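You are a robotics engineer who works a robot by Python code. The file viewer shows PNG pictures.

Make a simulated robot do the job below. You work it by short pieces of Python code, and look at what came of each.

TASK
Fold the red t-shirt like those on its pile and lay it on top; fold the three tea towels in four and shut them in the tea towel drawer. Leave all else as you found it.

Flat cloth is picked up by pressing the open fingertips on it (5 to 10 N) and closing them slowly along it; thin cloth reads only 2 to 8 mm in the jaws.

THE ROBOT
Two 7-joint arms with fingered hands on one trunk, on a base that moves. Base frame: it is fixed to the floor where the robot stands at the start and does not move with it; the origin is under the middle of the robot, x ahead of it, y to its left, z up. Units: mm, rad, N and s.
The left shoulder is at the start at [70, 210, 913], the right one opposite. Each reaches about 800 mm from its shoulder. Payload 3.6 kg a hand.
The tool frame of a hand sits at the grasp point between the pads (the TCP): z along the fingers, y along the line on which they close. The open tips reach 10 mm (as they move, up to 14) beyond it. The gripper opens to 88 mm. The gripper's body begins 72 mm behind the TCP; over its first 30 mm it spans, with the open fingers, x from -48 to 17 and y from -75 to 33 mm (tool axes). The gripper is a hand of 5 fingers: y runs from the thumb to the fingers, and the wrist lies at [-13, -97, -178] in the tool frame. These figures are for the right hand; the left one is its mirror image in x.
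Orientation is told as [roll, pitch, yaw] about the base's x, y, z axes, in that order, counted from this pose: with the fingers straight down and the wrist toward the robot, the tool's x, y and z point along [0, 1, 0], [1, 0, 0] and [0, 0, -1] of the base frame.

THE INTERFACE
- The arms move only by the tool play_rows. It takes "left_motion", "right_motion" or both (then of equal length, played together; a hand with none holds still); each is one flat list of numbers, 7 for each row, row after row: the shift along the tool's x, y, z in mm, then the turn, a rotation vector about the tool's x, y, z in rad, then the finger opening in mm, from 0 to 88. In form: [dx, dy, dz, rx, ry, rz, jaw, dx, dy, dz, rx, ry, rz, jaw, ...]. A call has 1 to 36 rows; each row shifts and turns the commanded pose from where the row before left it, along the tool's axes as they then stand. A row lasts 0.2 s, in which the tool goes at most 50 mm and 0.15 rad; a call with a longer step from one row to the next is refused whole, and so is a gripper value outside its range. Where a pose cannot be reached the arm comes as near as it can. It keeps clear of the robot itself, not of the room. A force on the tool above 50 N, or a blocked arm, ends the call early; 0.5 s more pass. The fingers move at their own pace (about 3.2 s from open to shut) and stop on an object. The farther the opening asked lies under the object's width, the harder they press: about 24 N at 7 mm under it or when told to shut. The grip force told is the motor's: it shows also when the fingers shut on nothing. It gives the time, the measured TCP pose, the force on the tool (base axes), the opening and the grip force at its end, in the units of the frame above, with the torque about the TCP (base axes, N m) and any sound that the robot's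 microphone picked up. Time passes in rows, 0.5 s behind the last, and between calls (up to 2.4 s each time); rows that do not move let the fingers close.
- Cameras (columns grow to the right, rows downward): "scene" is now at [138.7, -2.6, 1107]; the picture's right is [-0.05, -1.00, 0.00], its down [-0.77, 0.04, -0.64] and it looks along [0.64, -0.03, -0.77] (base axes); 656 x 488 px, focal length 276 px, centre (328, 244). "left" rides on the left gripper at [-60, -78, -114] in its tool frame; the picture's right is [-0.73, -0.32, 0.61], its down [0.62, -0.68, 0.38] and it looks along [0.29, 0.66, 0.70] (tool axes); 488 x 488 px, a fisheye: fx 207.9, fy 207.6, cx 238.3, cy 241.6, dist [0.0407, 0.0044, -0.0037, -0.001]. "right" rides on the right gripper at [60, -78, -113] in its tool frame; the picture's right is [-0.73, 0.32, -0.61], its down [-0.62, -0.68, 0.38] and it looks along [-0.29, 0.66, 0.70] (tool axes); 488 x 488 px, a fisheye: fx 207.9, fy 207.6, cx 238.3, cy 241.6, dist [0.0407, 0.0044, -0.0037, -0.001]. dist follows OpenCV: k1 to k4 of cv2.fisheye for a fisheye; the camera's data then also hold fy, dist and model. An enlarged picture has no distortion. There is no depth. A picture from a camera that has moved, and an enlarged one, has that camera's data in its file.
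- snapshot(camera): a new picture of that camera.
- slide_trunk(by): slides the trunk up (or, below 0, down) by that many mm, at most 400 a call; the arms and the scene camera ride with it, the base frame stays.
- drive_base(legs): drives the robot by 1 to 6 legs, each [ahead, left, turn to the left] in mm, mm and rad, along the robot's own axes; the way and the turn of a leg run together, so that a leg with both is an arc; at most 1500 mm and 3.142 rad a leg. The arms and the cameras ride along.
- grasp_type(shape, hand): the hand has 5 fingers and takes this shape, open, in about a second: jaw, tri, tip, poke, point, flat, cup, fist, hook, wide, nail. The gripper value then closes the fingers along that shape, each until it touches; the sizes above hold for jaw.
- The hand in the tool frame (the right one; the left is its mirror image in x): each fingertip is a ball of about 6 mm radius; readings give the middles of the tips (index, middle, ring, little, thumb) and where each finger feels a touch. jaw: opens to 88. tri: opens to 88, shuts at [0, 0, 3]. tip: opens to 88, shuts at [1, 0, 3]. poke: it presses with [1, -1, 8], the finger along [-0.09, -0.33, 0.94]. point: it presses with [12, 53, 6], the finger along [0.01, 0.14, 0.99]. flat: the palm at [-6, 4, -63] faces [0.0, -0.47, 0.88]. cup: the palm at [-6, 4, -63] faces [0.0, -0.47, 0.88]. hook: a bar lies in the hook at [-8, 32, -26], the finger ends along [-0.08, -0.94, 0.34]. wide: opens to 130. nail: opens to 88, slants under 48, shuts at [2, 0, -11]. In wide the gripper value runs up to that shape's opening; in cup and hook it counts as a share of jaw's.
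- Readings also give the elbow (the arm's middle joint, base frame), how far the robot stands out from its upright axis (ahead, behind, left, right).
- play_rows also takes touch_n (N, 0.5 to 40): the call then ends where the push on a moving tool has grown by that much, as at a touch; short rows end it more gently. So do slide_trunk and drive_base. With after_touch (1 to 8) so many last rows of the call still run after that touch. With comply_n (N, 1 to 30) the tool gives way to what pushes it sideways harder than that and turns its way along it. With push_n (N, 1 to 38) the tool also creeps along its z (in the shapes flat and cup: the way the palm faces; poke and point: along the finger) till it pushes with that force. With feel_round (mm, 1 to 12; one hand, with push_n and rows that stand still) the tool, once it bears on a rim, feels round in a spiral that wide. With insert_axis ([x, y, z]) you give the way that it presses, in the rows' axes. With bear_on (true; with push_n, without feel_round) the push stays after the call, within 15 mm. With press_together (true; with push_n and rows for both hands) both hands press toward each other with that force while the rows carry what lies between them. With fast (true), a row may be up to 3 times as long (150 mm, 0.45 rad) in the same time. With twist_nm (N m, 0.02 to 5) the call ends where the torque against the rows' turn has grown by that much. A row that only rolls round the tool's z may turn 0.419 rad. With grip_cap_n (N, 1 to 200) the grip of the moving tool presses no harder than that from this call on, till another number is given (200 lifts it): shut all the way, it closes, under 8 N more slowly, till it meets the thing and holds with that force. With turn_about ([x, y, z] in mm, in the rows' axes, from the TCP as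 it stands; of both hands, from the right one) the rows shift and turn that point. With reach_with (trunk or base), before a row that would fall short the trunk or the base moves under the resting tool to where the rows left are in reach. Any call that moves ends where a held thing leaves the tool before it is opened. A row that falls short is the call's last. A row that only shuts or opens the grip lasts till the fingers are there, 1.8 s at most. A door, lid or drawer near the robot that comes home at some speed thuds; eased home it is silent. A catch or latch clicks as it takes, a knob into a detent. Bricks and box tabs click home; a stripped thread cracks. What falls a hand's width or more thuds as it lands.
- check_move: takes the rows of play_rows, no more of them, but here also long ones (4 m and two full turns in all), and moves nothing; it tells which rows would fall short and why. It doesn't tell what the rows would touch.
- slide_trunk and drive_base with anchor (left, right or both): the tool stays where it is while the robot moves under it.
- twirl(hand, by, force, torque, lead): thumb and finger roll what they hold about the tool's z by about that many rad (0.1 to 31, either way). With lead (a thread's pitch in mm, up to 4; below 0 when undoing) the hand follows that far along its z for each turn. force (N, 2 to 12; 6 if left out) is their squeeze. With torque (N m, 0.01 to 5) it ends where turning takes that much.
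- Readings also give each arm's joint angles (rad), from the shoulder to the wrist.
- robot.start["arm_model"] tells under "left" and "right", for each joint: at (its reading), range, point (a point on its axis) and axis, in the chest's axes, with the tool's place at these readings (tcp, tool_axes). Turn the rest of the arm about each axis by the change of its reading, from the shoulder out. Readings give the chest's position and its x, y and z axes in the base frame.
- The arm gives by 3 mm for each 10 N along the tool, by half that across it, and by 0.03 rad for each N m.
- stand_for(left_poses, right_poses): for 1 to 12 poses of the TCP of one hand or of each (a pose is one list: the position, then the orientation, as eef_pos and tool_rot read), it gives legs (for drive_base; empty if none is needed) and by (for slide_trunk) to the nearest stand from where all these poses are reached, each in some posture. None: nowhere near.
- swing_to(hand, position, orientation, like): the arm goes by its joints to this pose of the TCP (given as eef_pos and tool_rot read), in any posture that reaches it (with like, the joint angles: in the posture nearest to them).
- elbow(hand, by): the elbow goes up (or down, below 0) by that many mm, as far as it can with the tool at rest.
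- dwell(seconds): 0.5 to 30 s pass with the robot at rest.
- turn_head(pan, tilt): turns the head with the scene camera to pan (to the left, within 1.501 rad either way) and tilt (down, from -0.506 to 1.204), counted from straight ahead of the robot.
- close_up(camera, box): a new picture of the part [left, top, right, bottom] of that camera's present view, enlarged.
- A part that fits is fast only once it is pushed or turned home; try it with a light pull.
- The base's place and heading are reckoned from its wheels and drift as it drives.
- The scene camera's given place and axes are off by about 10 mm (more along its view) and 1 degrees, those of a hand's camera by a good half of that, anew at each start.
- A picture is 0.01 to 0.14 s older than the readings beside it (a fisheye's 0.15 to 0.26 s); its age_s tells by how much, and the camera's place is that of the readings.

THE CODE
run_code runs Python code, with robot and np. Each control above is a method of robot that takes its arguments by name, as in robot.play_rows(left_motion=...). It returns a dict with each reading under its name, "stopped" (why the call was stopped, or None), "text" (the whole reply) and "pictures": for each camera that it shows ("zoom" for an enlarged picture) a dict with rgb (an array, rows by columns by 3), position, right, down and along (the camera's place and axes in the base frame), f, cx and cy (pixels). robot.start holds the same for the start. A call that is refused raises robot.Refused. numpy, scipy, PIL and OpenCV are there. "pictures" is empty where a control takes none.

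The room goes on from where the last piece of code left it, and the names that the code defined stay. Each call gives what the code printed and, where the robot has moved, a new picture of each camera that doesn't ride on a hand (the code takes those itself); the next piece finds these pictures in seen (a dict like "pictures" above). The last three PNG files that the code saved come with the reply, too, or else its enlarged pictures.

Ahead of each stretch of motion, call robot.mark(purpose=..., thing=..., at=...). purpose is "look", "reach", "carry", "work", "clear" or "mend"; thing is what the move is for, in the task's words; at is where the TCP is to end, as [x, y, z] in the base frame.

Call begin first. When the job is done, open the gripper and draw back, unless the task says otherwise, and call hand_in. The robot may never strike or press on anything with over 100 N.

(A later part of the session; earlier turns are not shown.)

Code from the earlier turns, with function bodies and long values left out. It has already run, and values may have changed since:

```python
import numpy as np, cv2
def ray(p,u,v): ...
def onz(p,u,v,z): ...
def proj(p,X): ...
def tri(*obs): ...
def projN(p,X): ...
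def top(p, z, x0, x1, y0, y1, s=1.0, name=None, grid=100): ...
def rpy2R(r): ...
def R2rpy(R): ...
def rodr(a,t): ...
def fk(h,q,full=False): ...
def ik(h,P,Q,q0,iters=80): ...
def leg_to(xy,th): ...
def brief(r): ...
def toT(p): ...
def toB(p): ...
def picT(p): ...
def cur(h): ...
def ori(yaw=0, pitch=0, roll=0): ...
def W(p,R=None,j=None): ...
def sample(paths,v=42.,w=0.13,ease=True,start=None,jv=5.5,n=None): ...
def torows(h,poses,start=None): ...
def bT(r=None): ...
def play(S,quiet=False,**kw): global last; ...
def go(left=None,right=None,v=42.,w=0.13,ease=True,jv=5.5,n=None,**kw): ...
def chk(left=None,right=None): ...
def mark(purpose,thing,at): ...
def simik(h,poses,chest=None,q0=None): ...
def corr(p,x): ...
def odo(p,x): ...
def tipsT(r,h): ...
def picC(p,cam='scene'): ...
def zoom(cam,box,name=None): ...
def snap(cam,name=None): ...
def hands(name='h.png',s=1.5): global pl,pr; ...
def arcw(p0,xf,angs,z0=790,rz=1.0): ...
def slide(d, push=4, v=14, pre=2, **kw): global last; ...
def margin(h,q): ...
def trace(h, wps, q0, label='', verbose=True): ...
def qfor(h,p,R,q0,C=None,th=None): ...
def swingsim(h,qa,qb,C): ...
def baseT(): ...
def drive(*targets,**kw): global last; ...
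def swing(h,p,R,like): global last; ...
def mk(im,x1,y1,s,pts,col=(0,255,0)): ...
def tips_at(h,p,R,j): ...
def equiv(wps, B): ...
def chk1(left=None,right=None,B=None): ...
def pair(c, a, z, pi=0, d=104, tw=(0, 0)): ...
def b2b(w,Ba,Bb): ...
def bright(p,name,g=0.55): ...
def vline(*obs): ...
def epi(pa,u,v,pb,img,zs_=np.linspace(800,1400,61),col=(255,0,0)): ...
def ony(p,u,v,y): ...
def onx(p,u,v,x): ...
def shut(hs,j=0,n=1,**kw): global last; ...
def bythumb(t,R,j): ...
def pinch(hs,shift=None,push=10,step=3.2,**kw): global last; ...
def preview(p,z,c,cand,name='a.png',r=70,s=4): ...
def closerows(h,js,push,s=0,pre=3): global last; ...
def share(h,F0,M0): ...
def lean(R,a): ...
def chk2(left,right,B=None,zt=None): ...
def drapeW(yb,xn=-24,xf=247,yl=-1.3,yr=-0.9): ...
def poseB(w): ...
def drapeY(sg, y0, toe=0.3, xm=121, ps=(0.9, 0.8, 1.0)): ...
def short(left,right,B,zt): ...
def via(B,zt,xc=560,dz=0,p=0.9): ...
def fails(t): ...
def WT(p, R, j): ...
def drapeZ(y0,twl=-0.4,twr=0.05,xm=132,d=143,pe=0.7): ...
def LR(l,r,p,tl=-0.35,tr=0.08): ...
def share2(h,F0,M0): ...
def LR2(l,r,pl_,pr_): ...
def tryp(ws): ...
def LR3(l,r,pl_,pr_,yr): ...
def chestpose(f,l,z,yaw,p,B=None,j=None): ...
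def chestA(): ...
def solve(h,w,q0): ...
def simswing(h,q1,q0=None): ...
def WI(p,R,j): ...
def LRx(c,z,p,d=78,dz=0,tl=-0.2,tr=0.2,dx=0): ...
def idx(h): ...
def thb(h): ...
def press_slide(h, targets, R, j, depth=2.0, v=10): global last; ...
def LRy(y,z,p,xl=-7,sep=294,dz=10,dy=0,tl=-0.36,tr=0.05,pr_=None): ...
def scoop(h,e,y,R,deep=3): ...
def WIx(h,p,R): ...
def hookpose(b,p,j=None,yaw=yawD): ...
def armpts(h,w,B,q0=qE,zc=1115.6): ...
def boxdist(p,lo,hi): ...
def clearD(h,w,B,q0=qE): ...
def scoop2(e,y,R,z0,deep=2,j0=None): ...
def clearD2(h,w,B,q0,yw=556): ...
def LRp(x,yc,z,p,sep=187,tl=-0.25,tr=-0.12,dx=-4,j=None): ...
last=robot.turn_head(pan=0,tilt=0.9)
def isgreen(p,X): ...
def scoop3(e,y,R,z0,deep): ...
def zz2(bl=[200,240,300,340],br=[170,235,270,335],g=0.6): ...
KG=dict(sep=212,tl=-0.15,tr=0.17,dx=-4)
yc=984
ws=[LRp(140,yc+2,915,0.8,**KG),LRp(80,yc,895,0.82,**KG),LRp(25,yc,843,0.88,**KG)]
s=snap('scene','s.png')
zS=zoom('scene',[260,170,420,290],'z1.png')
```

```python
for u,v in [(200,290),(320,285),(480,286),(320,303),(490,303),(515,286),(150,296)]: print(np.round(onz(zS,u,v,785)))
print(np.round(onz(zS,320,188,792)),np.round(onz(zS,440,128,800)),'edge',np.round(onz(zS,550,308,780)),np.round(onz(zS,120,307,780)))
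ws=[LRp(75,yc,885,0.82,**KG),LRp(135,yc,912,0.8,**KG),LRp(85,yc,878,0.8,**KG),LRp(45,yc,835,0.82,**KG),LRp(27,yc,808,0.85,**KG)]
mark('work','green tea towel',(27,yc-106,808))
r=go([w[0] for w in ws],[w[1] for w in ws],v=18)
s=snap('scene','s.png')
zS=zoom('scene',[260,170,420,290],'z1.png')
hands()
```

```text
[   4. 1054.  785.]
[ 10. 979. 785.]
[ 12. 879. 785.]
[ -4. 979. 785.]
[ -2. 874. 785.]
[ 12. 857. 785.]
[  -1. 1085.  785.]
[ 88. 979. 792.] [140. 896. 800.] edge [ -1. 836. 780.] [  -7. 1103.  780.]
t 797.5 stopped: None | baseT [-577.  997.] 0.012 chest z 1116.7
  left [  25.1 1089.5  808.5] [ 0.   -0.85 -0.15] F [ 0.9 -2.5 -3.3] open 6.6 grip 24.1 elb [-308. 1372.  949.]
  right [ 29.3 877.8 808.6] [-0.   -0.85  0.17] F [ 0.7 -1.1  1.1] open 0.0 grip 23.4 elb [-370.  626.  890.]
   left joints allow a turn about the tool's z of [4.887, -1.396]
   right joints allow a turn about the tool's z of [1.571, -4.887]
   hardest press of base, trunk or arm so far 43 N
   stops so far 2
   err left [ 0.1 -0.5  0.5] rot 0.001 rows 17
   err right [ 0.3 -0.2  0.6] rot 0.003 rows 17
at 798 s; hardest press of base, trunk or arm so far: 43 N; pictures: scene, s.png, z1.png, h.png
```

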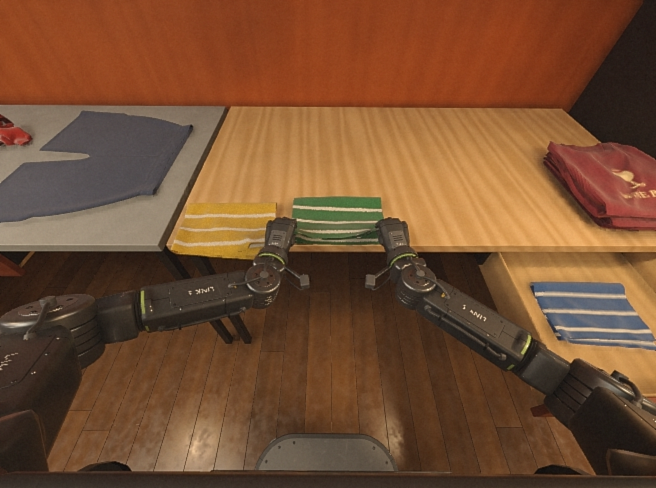

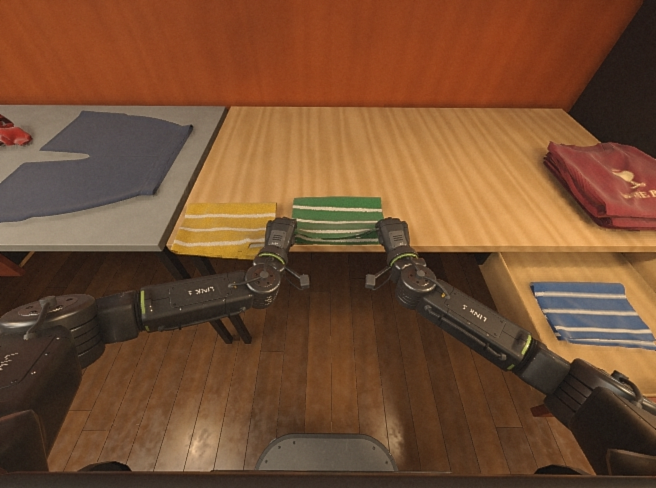

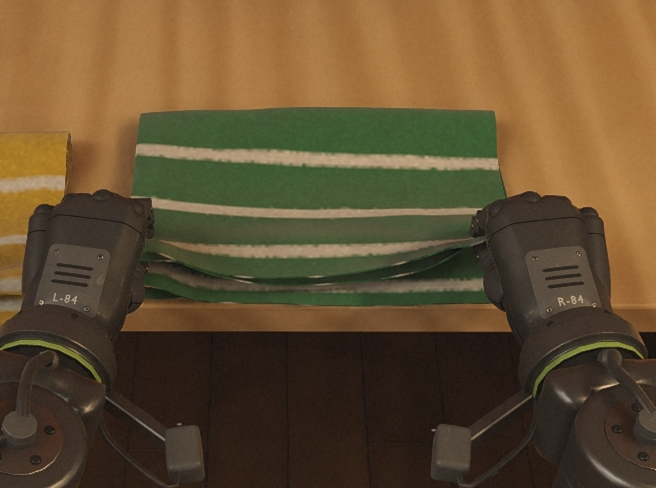

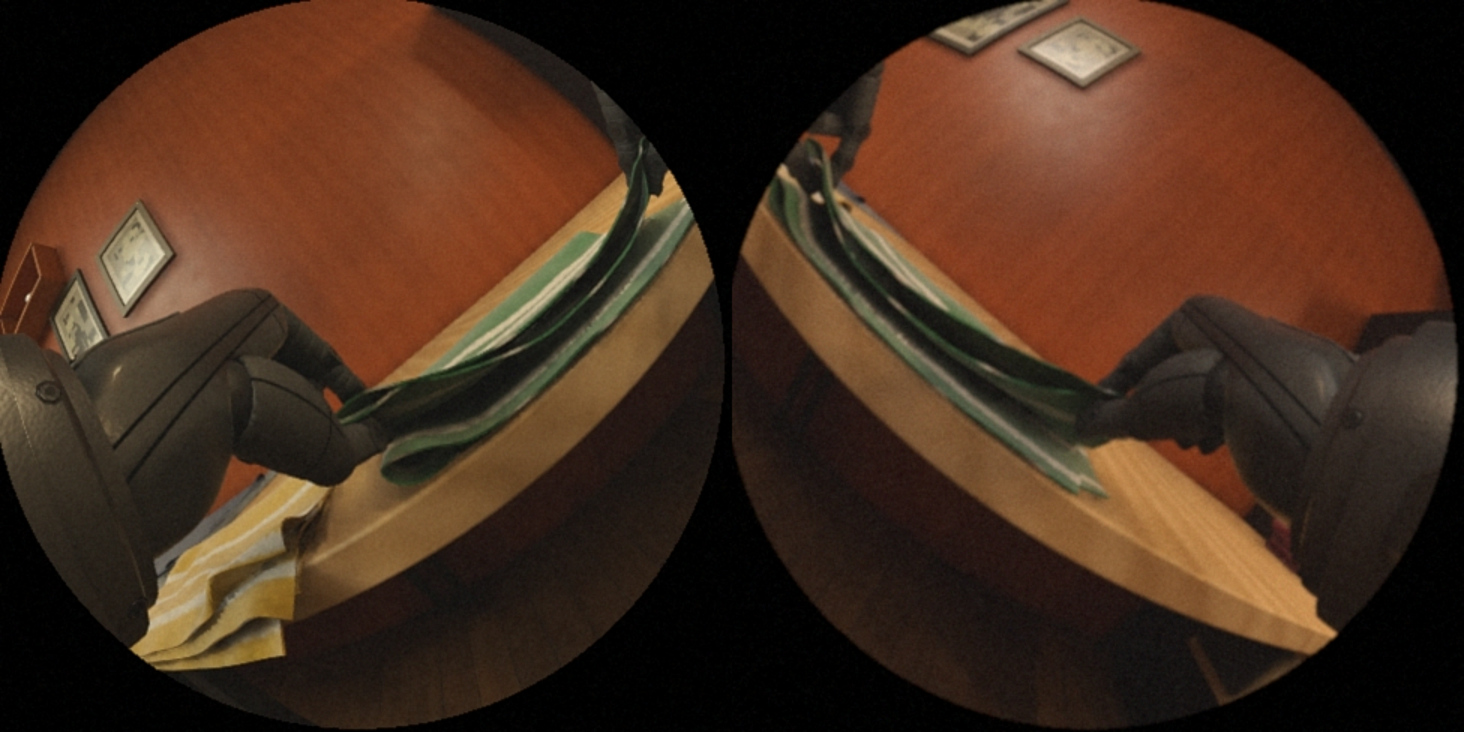

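```python
for u in (170,320,460):
    col=zS['rgb'][:,u-3:u+4].mean(1); m=(col[:,0]>120)&(col[:,2]>95)&(col[:,1]>110)
    vs=[];v=100
    while v<310:
        if m[v]:
            v0=v
            while m[v]: v+=1
            vs.append((v0+v-1)/2)
        v+=1
    print(u,vs,[np.round(onz(zS,u,vv,792))[:2] for vv in vs])
print('spine',np.round(onz(zS,320,108,798)))
print('left side',np.round(onz(zS,135,160,795)),'right side',np.round(onz(zS,498,165,792)))
```

```text
170 [151.5, 204.5] [array([ 120., 1081.]), array([  70., 1077.])]
320 [158.5, 213.5, 250.5, 276.0, 284.0] [array([116., 979.]), array([ 65., 979.]), array([ 32., 979.]), array([ 11., 979.]), array([  5., 979.])]
460 [163.0, 210.5, 286.0] [array([114., 884.]), array([ 70., 887.]), array([  5., 893.])]
spine [161. 979. 798.]
left side [ 108. 1104.  795.] right side [113. 858. 792.]
at 798 s; hardest press of base, trunk or arm so far: 43 N; pictures: none, as the robot has not moved
```

```python
ws=[LRp(20,yc,796.5,0.85,**KG),LRp(-2,yc,796,0.87,**KG),LRp(-18,yc,794,0.92,**KG)]
mark('work','green tea towel',(-18,yc-106,794))
r=go([w[0] for w in ws],[w[1] for w in ws],v=9)
s=snap('scene','s.png')
zS=zoom('scene',[260,170,420,290],'z1.png')
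hands()
```

```text
t 799.7 stopped: None | baseT [-577.  997.] 0.012 chest z 1116.9
  left [ -20.2 1090.3  793.8] [ 0.01 -0.92 -0.15] F [ 1.2 -2.6 -3.6] open 6.6 grip 23.3 elb [-331. 1380.  933.]
  right [-16.1 878.3 794. ] [ 0.   -0.92  0.17] F [ 0.7 -1.3  1.7] open 0.0 grip 23.5 elb [-408.  619.  875.]
   left joints allow a turn about the tool's z of [2.094, -1.571]
   right joints allow a turn about the tool's z of [1.745, -2.094]
   hardest press of base, trunk or arm so far 43 N
   stops so far 2
   err left [-0.2  0.3 -0.2] rot 0.005 rows 7
   err right [-0.1  0.3  0. ] rot 0.003 rows 7
at 800 s; hardest press of base, trunk or arm so far: 43 N; pictures: scene, s.png, z1.png, h.png
```

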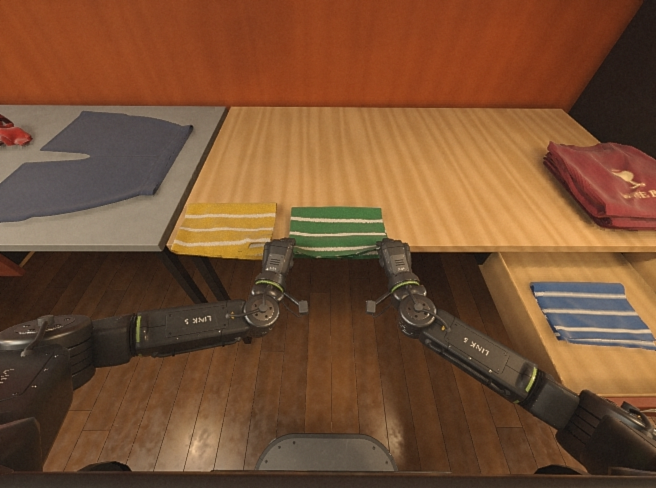

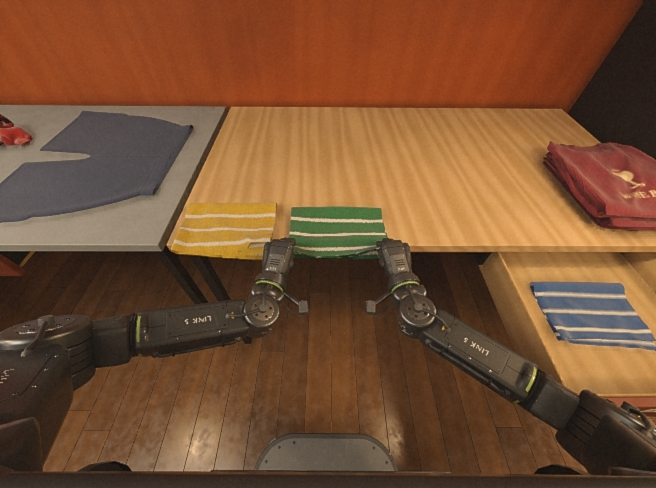

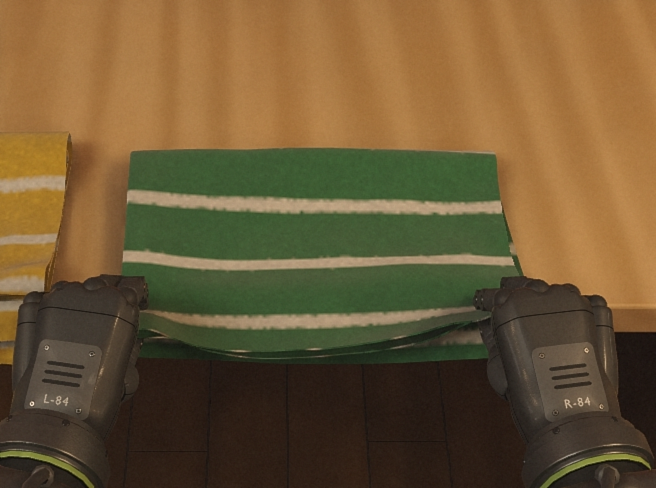

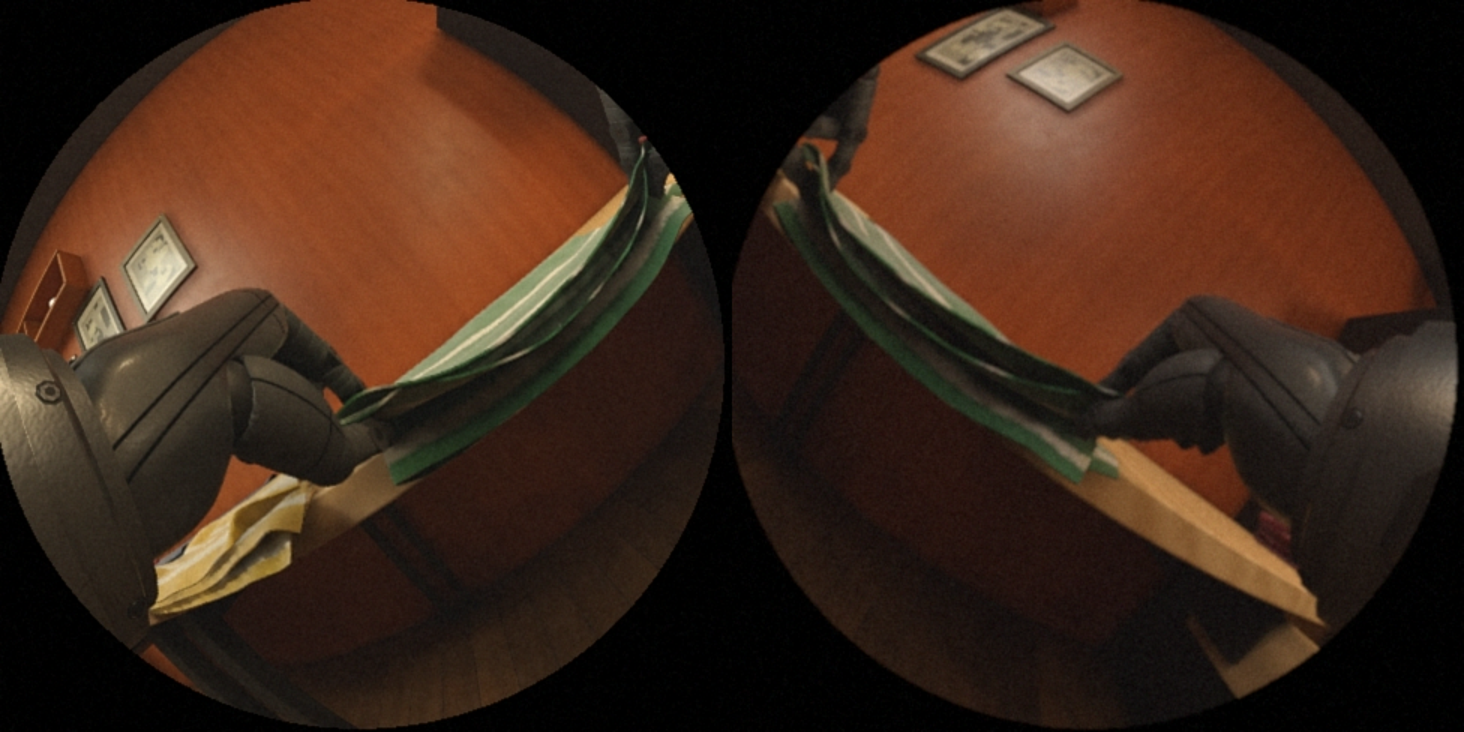

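```python
RL0,RR0=cur('left')[1],cur('right')[1]
tl_,tr_=thb('left'),thb('right')
mark('clear','green tea towel',(-55,880,780))
r=go([WT(tl_,RL0,24)],[WT(tr_,RR0,24)],v=10,n=4,quiet=True)
r=go([WT(tl_,RL0,24)],[WT(tr_,RR0,24)],n=1,quiet=True)
RL=ori(-0.12,1.12); RR=ori(0.12,1.12)
r=go([WT(tl_+[-28,0,1],RL0,32),WT(np.array([-72,1085,778.]),ori(-0.13,1.02),44),WT(np.array([-70,1078,745.]),RL,62)],
     [WT(tr_+[-28,0,1],RR0,32),WT(np.array([-69,882,778.]),ori(0.14,1.02),44),WT(np.array([-67,888,745.]),RR,62)],v=16)
s=snap('scene','s.png')
zS=zoom('scene',[260,170,420,290],'z1.png')
hands()
```

```text
t 803.7 stopped: None | baseT [-577.  997.] 0.012 chest z 1116.9
  left [ -56.2 1077.3  778.8] [ 0.   -1.12 -0.13] F [ 0.5 -2.6 -4.3] open 60.2 grip 0.0 elb [-370. 1358.  886.]
  right [-53.7 890.1 779. ] [ 0.01 -1.12  0.12] F [ 0.8 -2.2  1.4] open 58.8 grip 0.0 elb [-432.  637.  856.]
   left joints allow a turn about the tool's z of [4.189, -1.92]
   right joints allow a turn about the tool's z of [2.094, -4.189]
   hardest press of base, trunk or arm so far 43 N
   stops so far 2
   err left [-0.4  1.  -0.4] rot 0.003 rows 9
   err right [-0.9  0.4 -0.2] rot 0.004 rows 9
at 804 s; hardest press of base, trunk or arm so far: 43 N; pictures: scene, s.png, z1.png, h.png
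```

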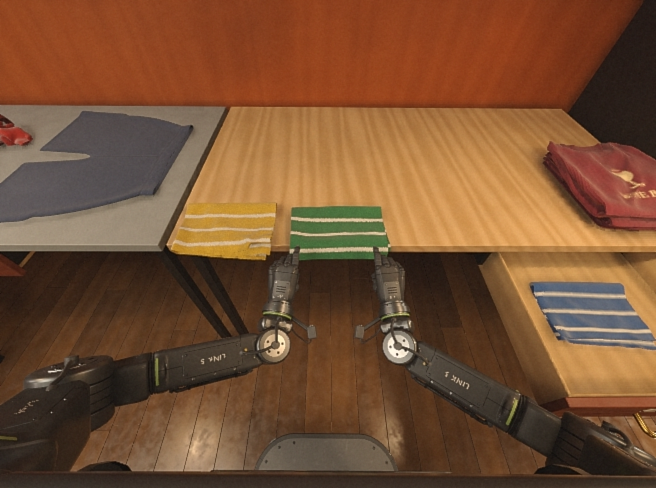

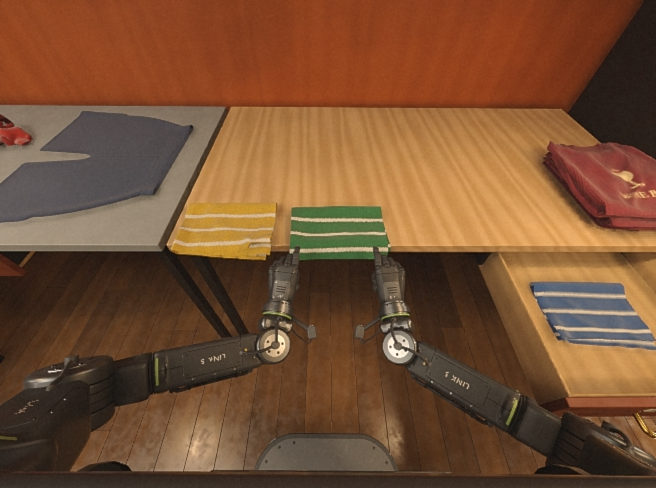

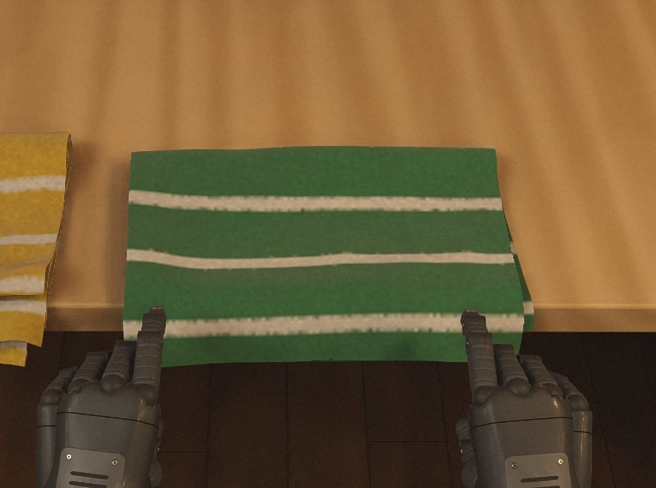

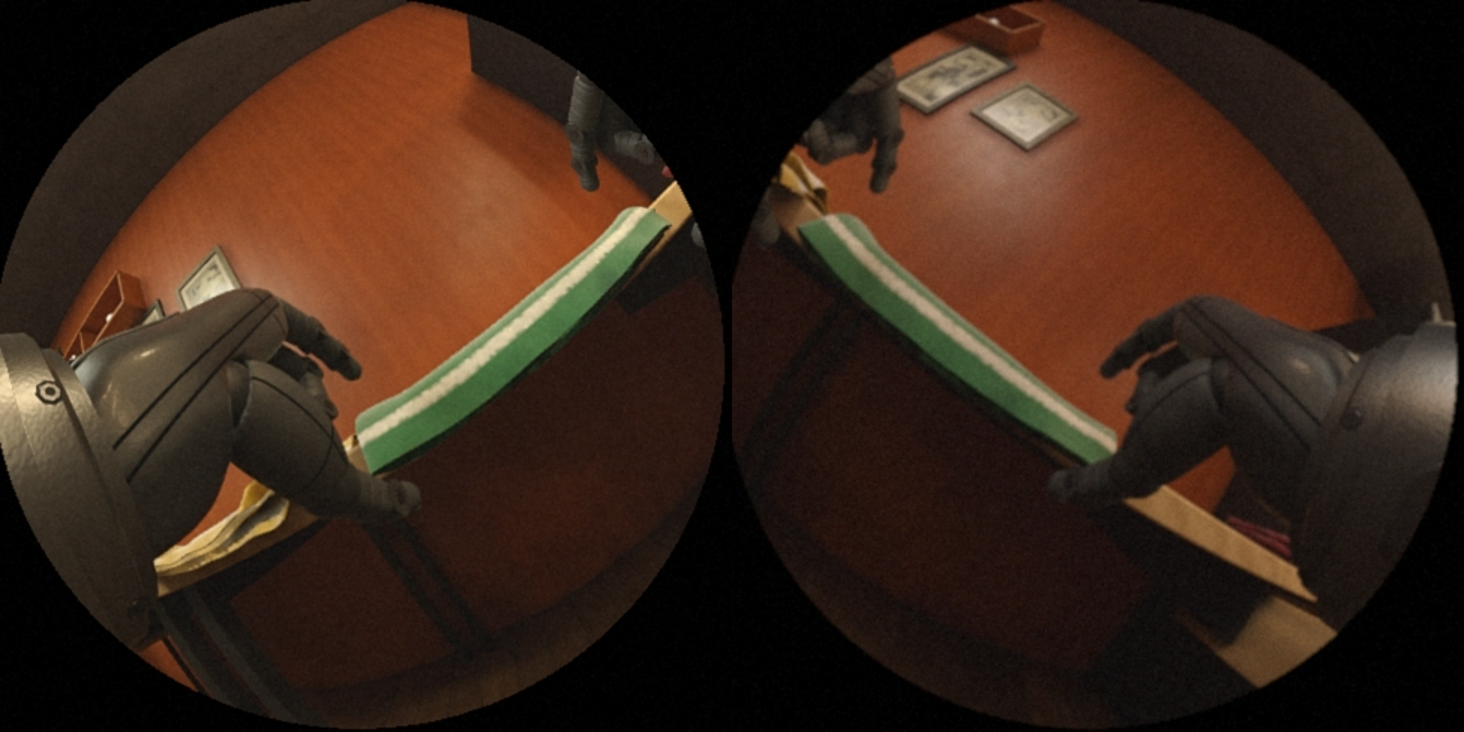

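```python
pl_=snap('left'); pr_=snap('right')
print('L corner',tri((pl_,372/1.5,474/1.5),(pr_,798/1.5-488,228/1.5)))
for u,v in [(180,365),(250,363),(330,361),(430,363),(460,362)]:
    res=[]
    for p in (pl_,pr_):
        for zz in np.arange(725,790,0.5):
            X=onz(zS,u,v,zz)
            try:
                if isgreen(p,X): res.append(np.round(X)); break
            except Exception as ex: pass
    print(u,res)
print('sides',np.round(onz(zS,123,328,783)),np.round(onz(zS,523,322,783)),np.round(onz(zS,534,310,781)),np.round(onz(zS,533,332,770)))
print('edge',np.round(onz(zS,560,308,780),1),np.round(onz(zS,90,307,780),1))
_=zz2([230,270,310,350],[170,250,250,330],0.5)
```

```text
L corner (array([ -25. , 1102.5,  758.8]), [1.0, 1.0])
180 [array([ -32., 1066.,  755.]), array([ -29., 1066.,  751.])]
250 [array([ -30., 1022.,  755.]), array([ -29., 1022.,  754.])]
330 [array([-26., 972., 754.]), array([-24., 972., 751.])]
430 [array([-30., 910., 758.]), array([-28., 909., 756.])]
460 [array([-29., 891., 760.]), array([-28., 891., 758.])]
sides [ -26. 1099.  783.] [-15. 855. 783.] [ -4. 846. 781.] [-13. 846. 770.]
edge [ -1.  829.4 780. ] [  -7.3 1121.8  780. ]
at 804 s; hardest press of base, trunk or arm so far: 43 N; pictures: hz.png
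```

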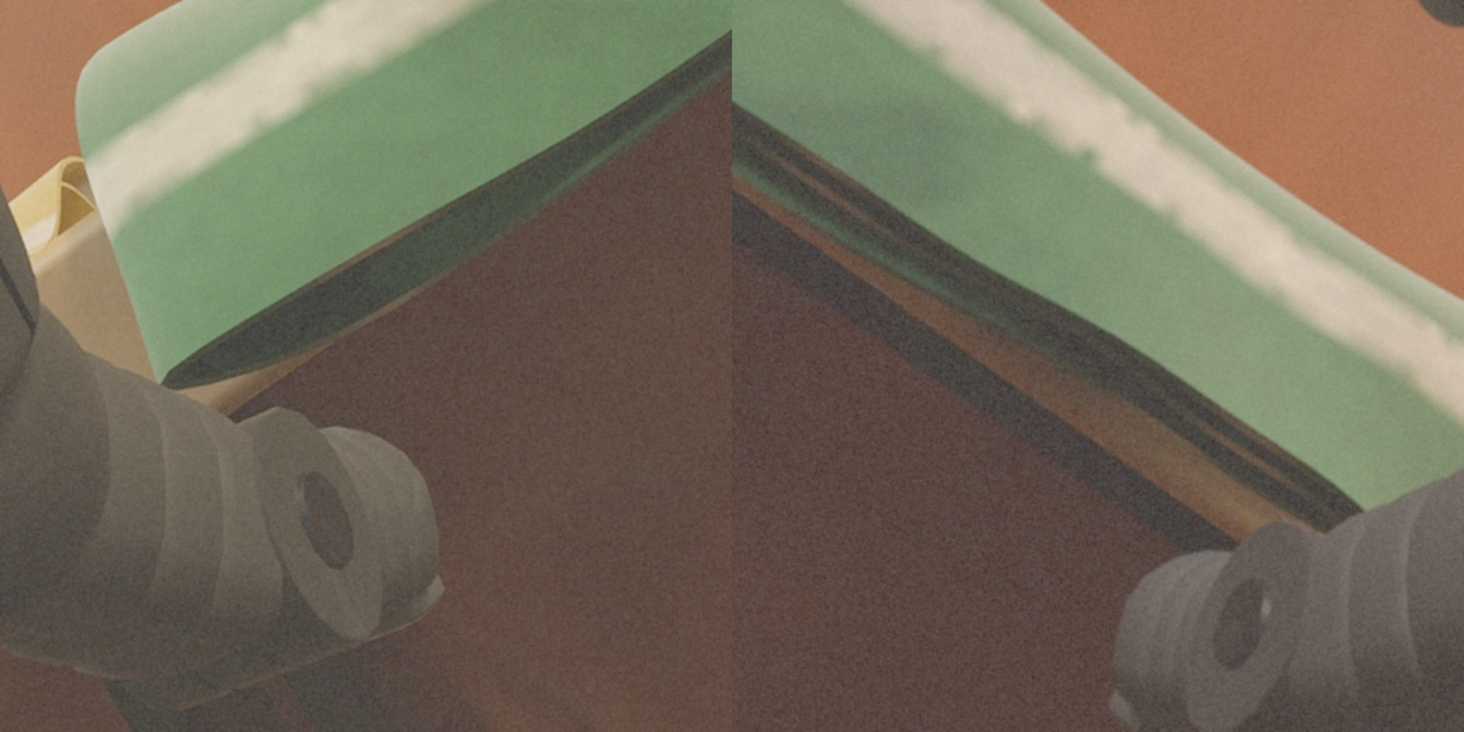

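```python
def scoop4(e,y,R,z0,deep,ein=-2):
    sp=R[2,1]
    def jz(z,zi): return float(np.clip((zi-z)/sp-12,20,80))
    pts=[(e-50,z0,812),(e+ein,z0,812),(e-13,z0+8,814),(e-12.5,763,817),(e-12,777,820),(e-10,790.5,823),(e+deep,792.5,823)]
    ws=[WT(np.array([x,y,z]),R,jz(z,zi)) for x,z,zi in pts]
    ws.append(WT(np.array([e+deep,y,792.5]),R,0))
    return ws
wsL=scoop4(-6.5,1076,RL,740,0); wsR=scoop4(-2.5,892,RR,742,1,ein=-6)
mark('reach','green tea towel',wsR[-1][0])
r=go(wsL[:-1],wsR[:-1],v=13)
print(last['stopped'],thb('left'),thb('right'),idx('left'),idx('right'))
hands()
_=zz2([215,245,305,335],[180,245,270,335],0.5)
```

```text
t 807.4 stopped: None | baseT [-577.  997.] 0.012 chest z 1116.6
  left [  -1.  1075.   809.2] [ 0.   -1.12 -0.13] F [ 0.2 -3.  -4.7] open 20.6 grip 0.1 elb [-344. 1349.  897.]
  right [  4.1 892.6 809.3] [ 0.   -1.13  0.12] F [ 0.3 -1.9  0.8] open 19.9 grip 0.1 elb [-398.  652.  859.]
   left joints allow a turn about the tool's z of [2.269, -1.745]
   right joints allow a turn about the tool's z of [1.745, -2.269]
   hardest press of base, trunk or arm so far 43 N
   stops so far 2
   err left [-0.  -0.4  0.6] rot 0.003 rows 15
   err right [ 0.  -0.1  0.7] rot 0.008 rows 15
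None [  -5.41041787 1076.03556561  796.93790549] [ -1.08680185 891.95961604 792.7305005 ] [   5.43442091 1073.65537218  819.02645798] [ 13.18175898 893.32141288 822.01468875]
at 808 s; hardest press of base, trunk or arm so far: 43 N; pictures: scene, h.png, hz.png
```

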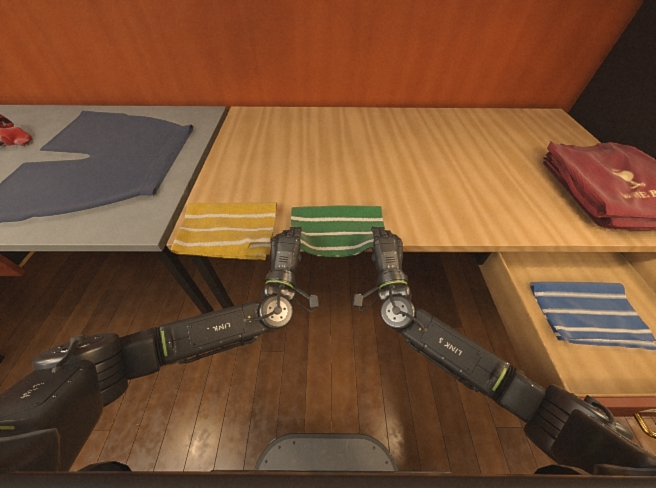

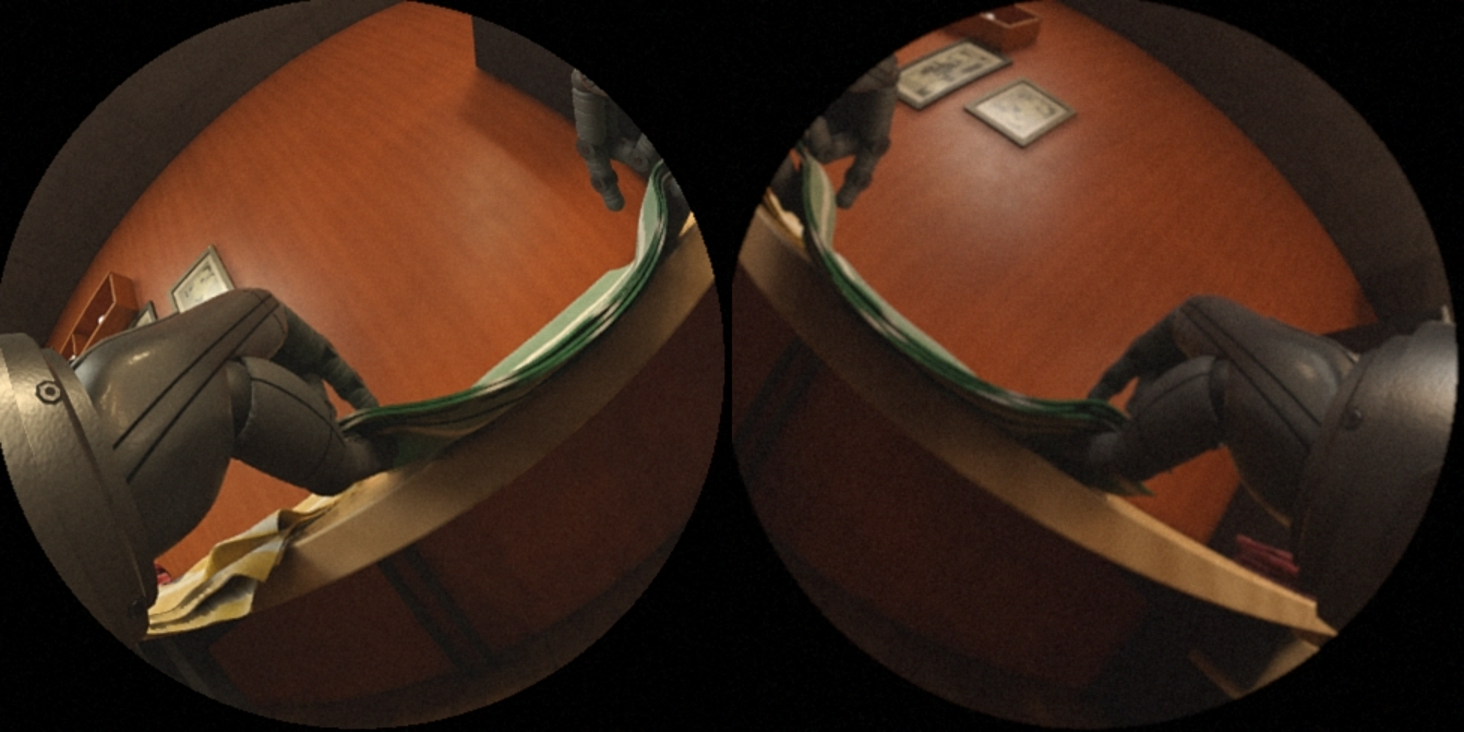

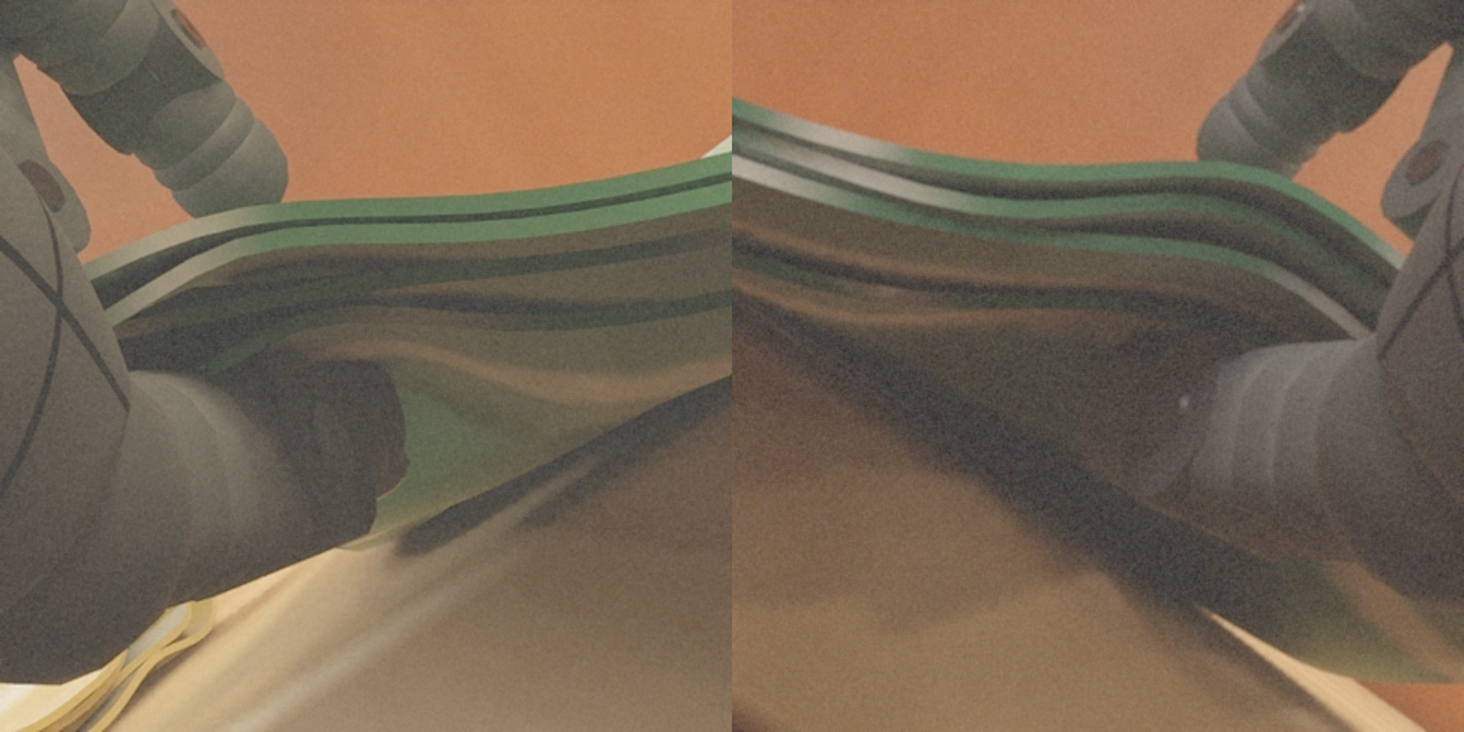

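```python
r=go(wsL[-1:],wsR[-1:],v=12,quiet=True)
r=go(wsL[-1:],wsR[-1:],n=1,quiet=True)
print(last['left_opening'],last['left_finger_force'],last['right_opening'],last['right_finger_force'])
KG=dict(sep=190,tl=-0.15,tr=0.14,dx=-4)
ws=[LRp(3,982,835,1.05,**{**KG,'sep':186}),LRp(5,976,900,0.95,**KG),LRp(-35,972,950,0.9,**KG)]
print(tryp(ws))
mark('carry','green tea towel',(-78,215,950))
r=go([w[0] for w in ws],[w[1] for w in ws],v=22)
hands()
zS=zoom('scene',[250,140,430,275],'z1.png')
```

```text
0.0 24.1 0.0 24.4
[]
t 812.5 stopped: None | baseT [-577.  997.] 0.012 chest z 1117.1
  left [ -36.5 1066.9  949.2] [ 0.   -0.9  -0.15] F [ 1.  -2.3 -3.9] open 0.0 grip 23.8 elb [-317. 1388.  956.]
  right [-32.9 877.8 949.4] [-0.01 -0.91  0.14] F [ 0.9 -1.5  0.5] open 0.0 grip 24.5 elb [-372.  590.  918.]
   left joints allow a turn about the tool's z of [1.745, -0.873]
   right joints allow a turn about the tool's z of [1.047, -1.745]
   hardest press of base, trunk or arm so far 43 N
   stops so far 2
   err left [ 0.5 -0.1 -0.8] rot 0.003 rows 9
   err right [ 0.1  0.8 -0.6] rot 0.008 rows 9
at 813 s; hardest press of base, trunk or arm so far: 43 N; pictures: scene, h.png, z1.png
```

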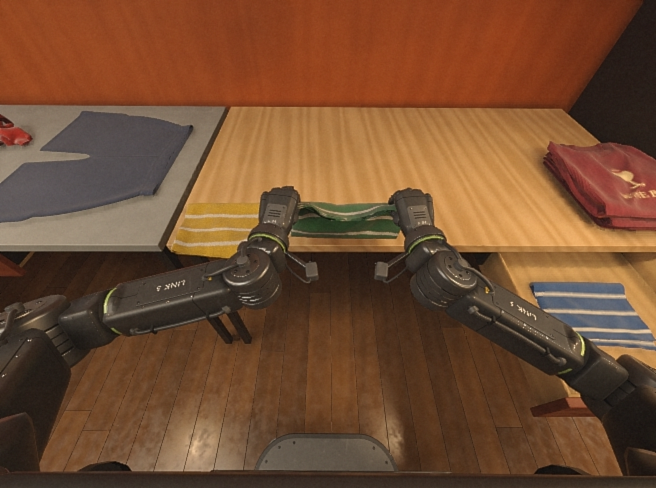

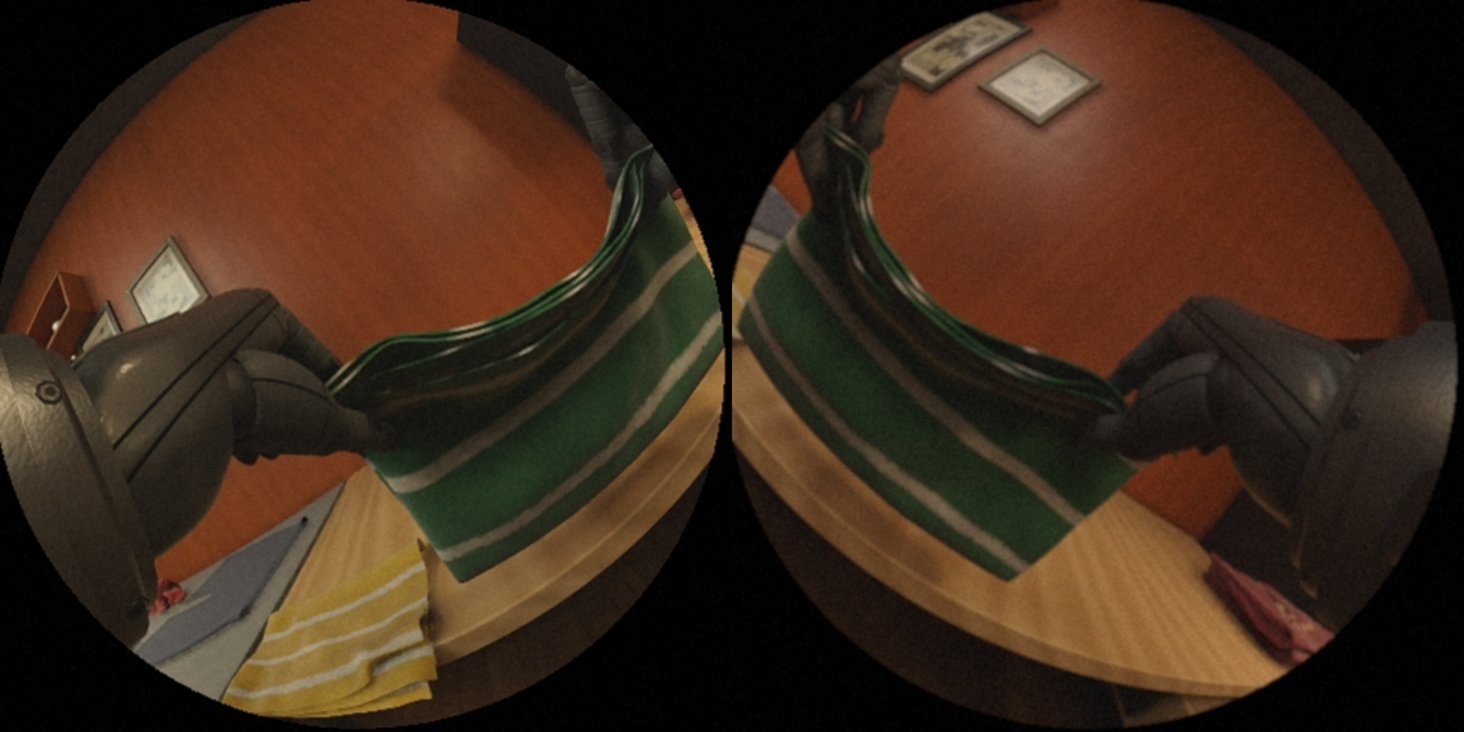

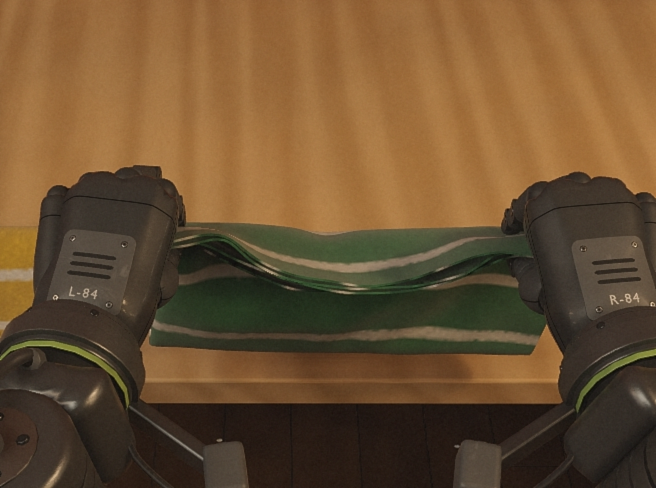

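```python
r=drive((-622,335,0.016))
print(last['stopped'],baseT())
s=snap('scene','s.png')
top(s,748,-420,100,0,700,s=1.2,name='t.png',grid=50)
zS=zoom('scene',[240,170,440,320],'z1.png')
```

```text
t 817.5 stopped: None | baseT [-617.  346.] 0.022 chest z 1117.1
  left [-80.3 422.5 949.8] [ 0.   -0.9  -0.14] F [ 0.7 -2.2 -4. ] open 0.0 grip 23.9 elb [-364.  741.  956.]
  right [-75.7 233.3 949.5] [-0.01 -0.9   0.16] F [ 1.  -1.9  0.8] open 0.0 grip 24.2 elb [-412.  -58.  919.]
   hardest press of base, trunk or arm so far 43 N
   stops so far 2
None [-617.48741542  345.78348977    0.022     ]
at 818 s; hardest press of base, trunk or arm so far: 43 N; pictures: scene, s.png, t.png, z1.png
```

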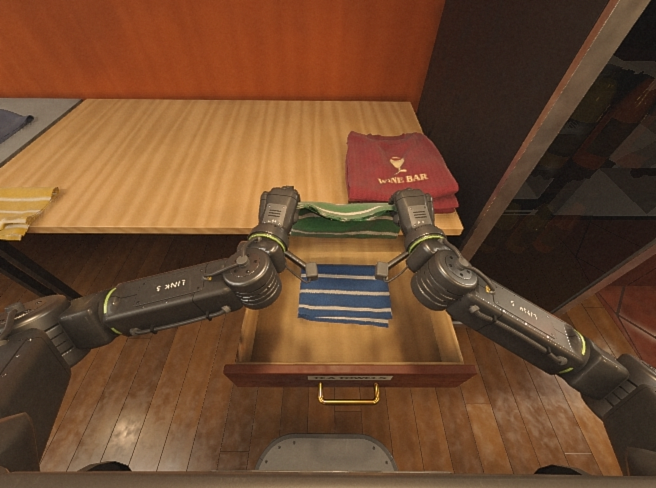

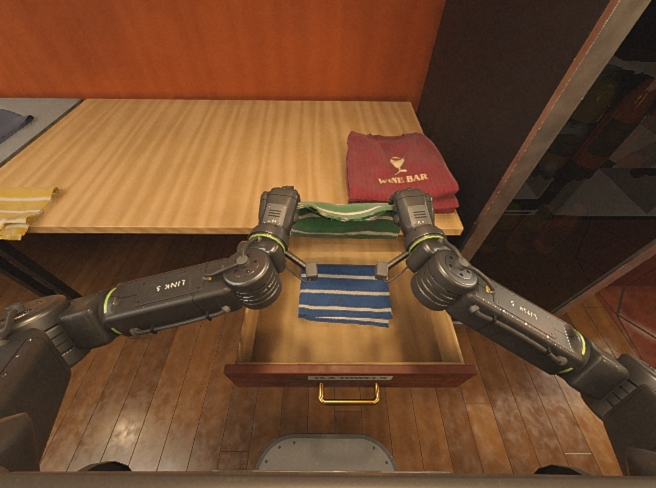

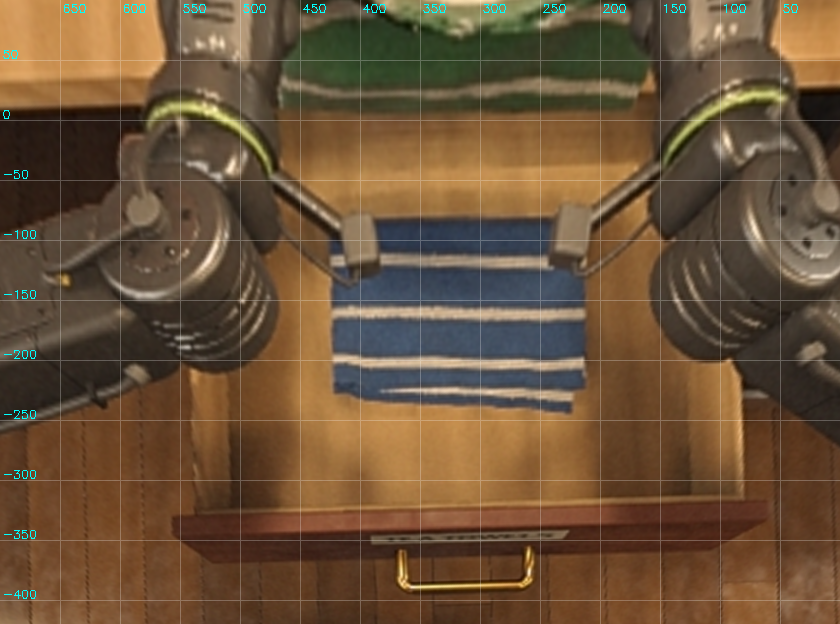

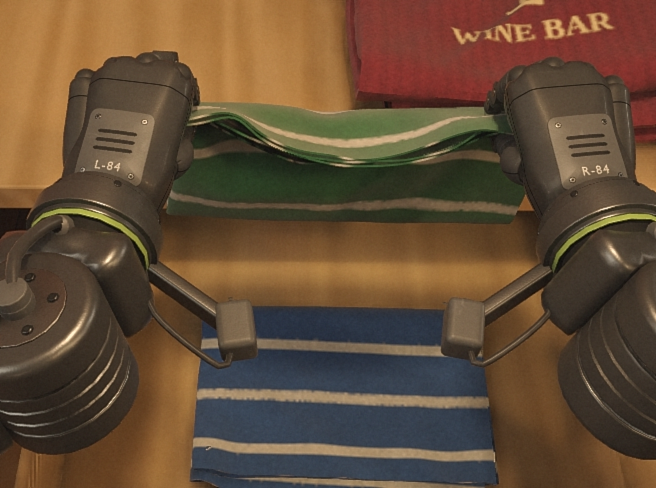

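```python
print(np.round(onz(zS,340,307,660)),np.round(onz(zS,197,398,652)),np.round(onz(zS,489,402,652)))
print([np.round(onx(zS,340,222,x)) for x in (-75,-60)])
yc=317
KG=dict(sep=191,tl=-0.15,tr=0.14,dx=-4)
lay=[LRp(-64,yc+3,868,0.8,**KG),LRp(-52,yc,803,0.65,**KG),LRp(-60,yc,781,0.6,**KG),LRp(-97,yc,746,0.5,**KG),LRp(-130,yc,713,0.42,**KG),LRp(-147,yc,695,0.38,**KG)]
print(tryp(lay))
mark('carry','green tea towel',(-147,yc-95,695))
r=go([w[0] for w in lay],[w[1] for w in lay],v=22)
hands()
zS=zoom('scene',[240,220,440,370],'z1.png')
```

```text
[-21. 313. 660.] [-112.  434.  652.] [-108.  188.  652.]
[array([-75., 323., 842.]), array([-60., 322., 825.])]
[]
t 821.5 stopped: None | baseT [-617.  346.] 0.022 chest z 1117.3
  left [-149.   411.1  695. ] [-0.   -0.38 -0.15] F [ 0.7 -1.2 -1.3] open 0.0 grip 24.0 elb [-402.  712.  897.]
  right [-145.8  220.9  694.8] [ 0.   -0.38  0.14] F [ 0.5 -0.8  0. ] open 0.0 grip 24.3 elb [-462.  -50.  886.]
   left joints allow a turn about the tool's z of [5.236, -1.047]
   right joints allow a turn about the tool's z of [1.222, -1.571]
   hardest press of base, trunk or arm so far 43 N
   stops so far 2
   err left [-0.  -1.4  0. ] rot 0.002 rows 15
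   err right [-0.8 -0.6 -0.2] rot 0.004 rows 15
at 822 s; hardest press of base, trunk or arm so far: 43 N; pictures: scene, h.png, z1.png
```

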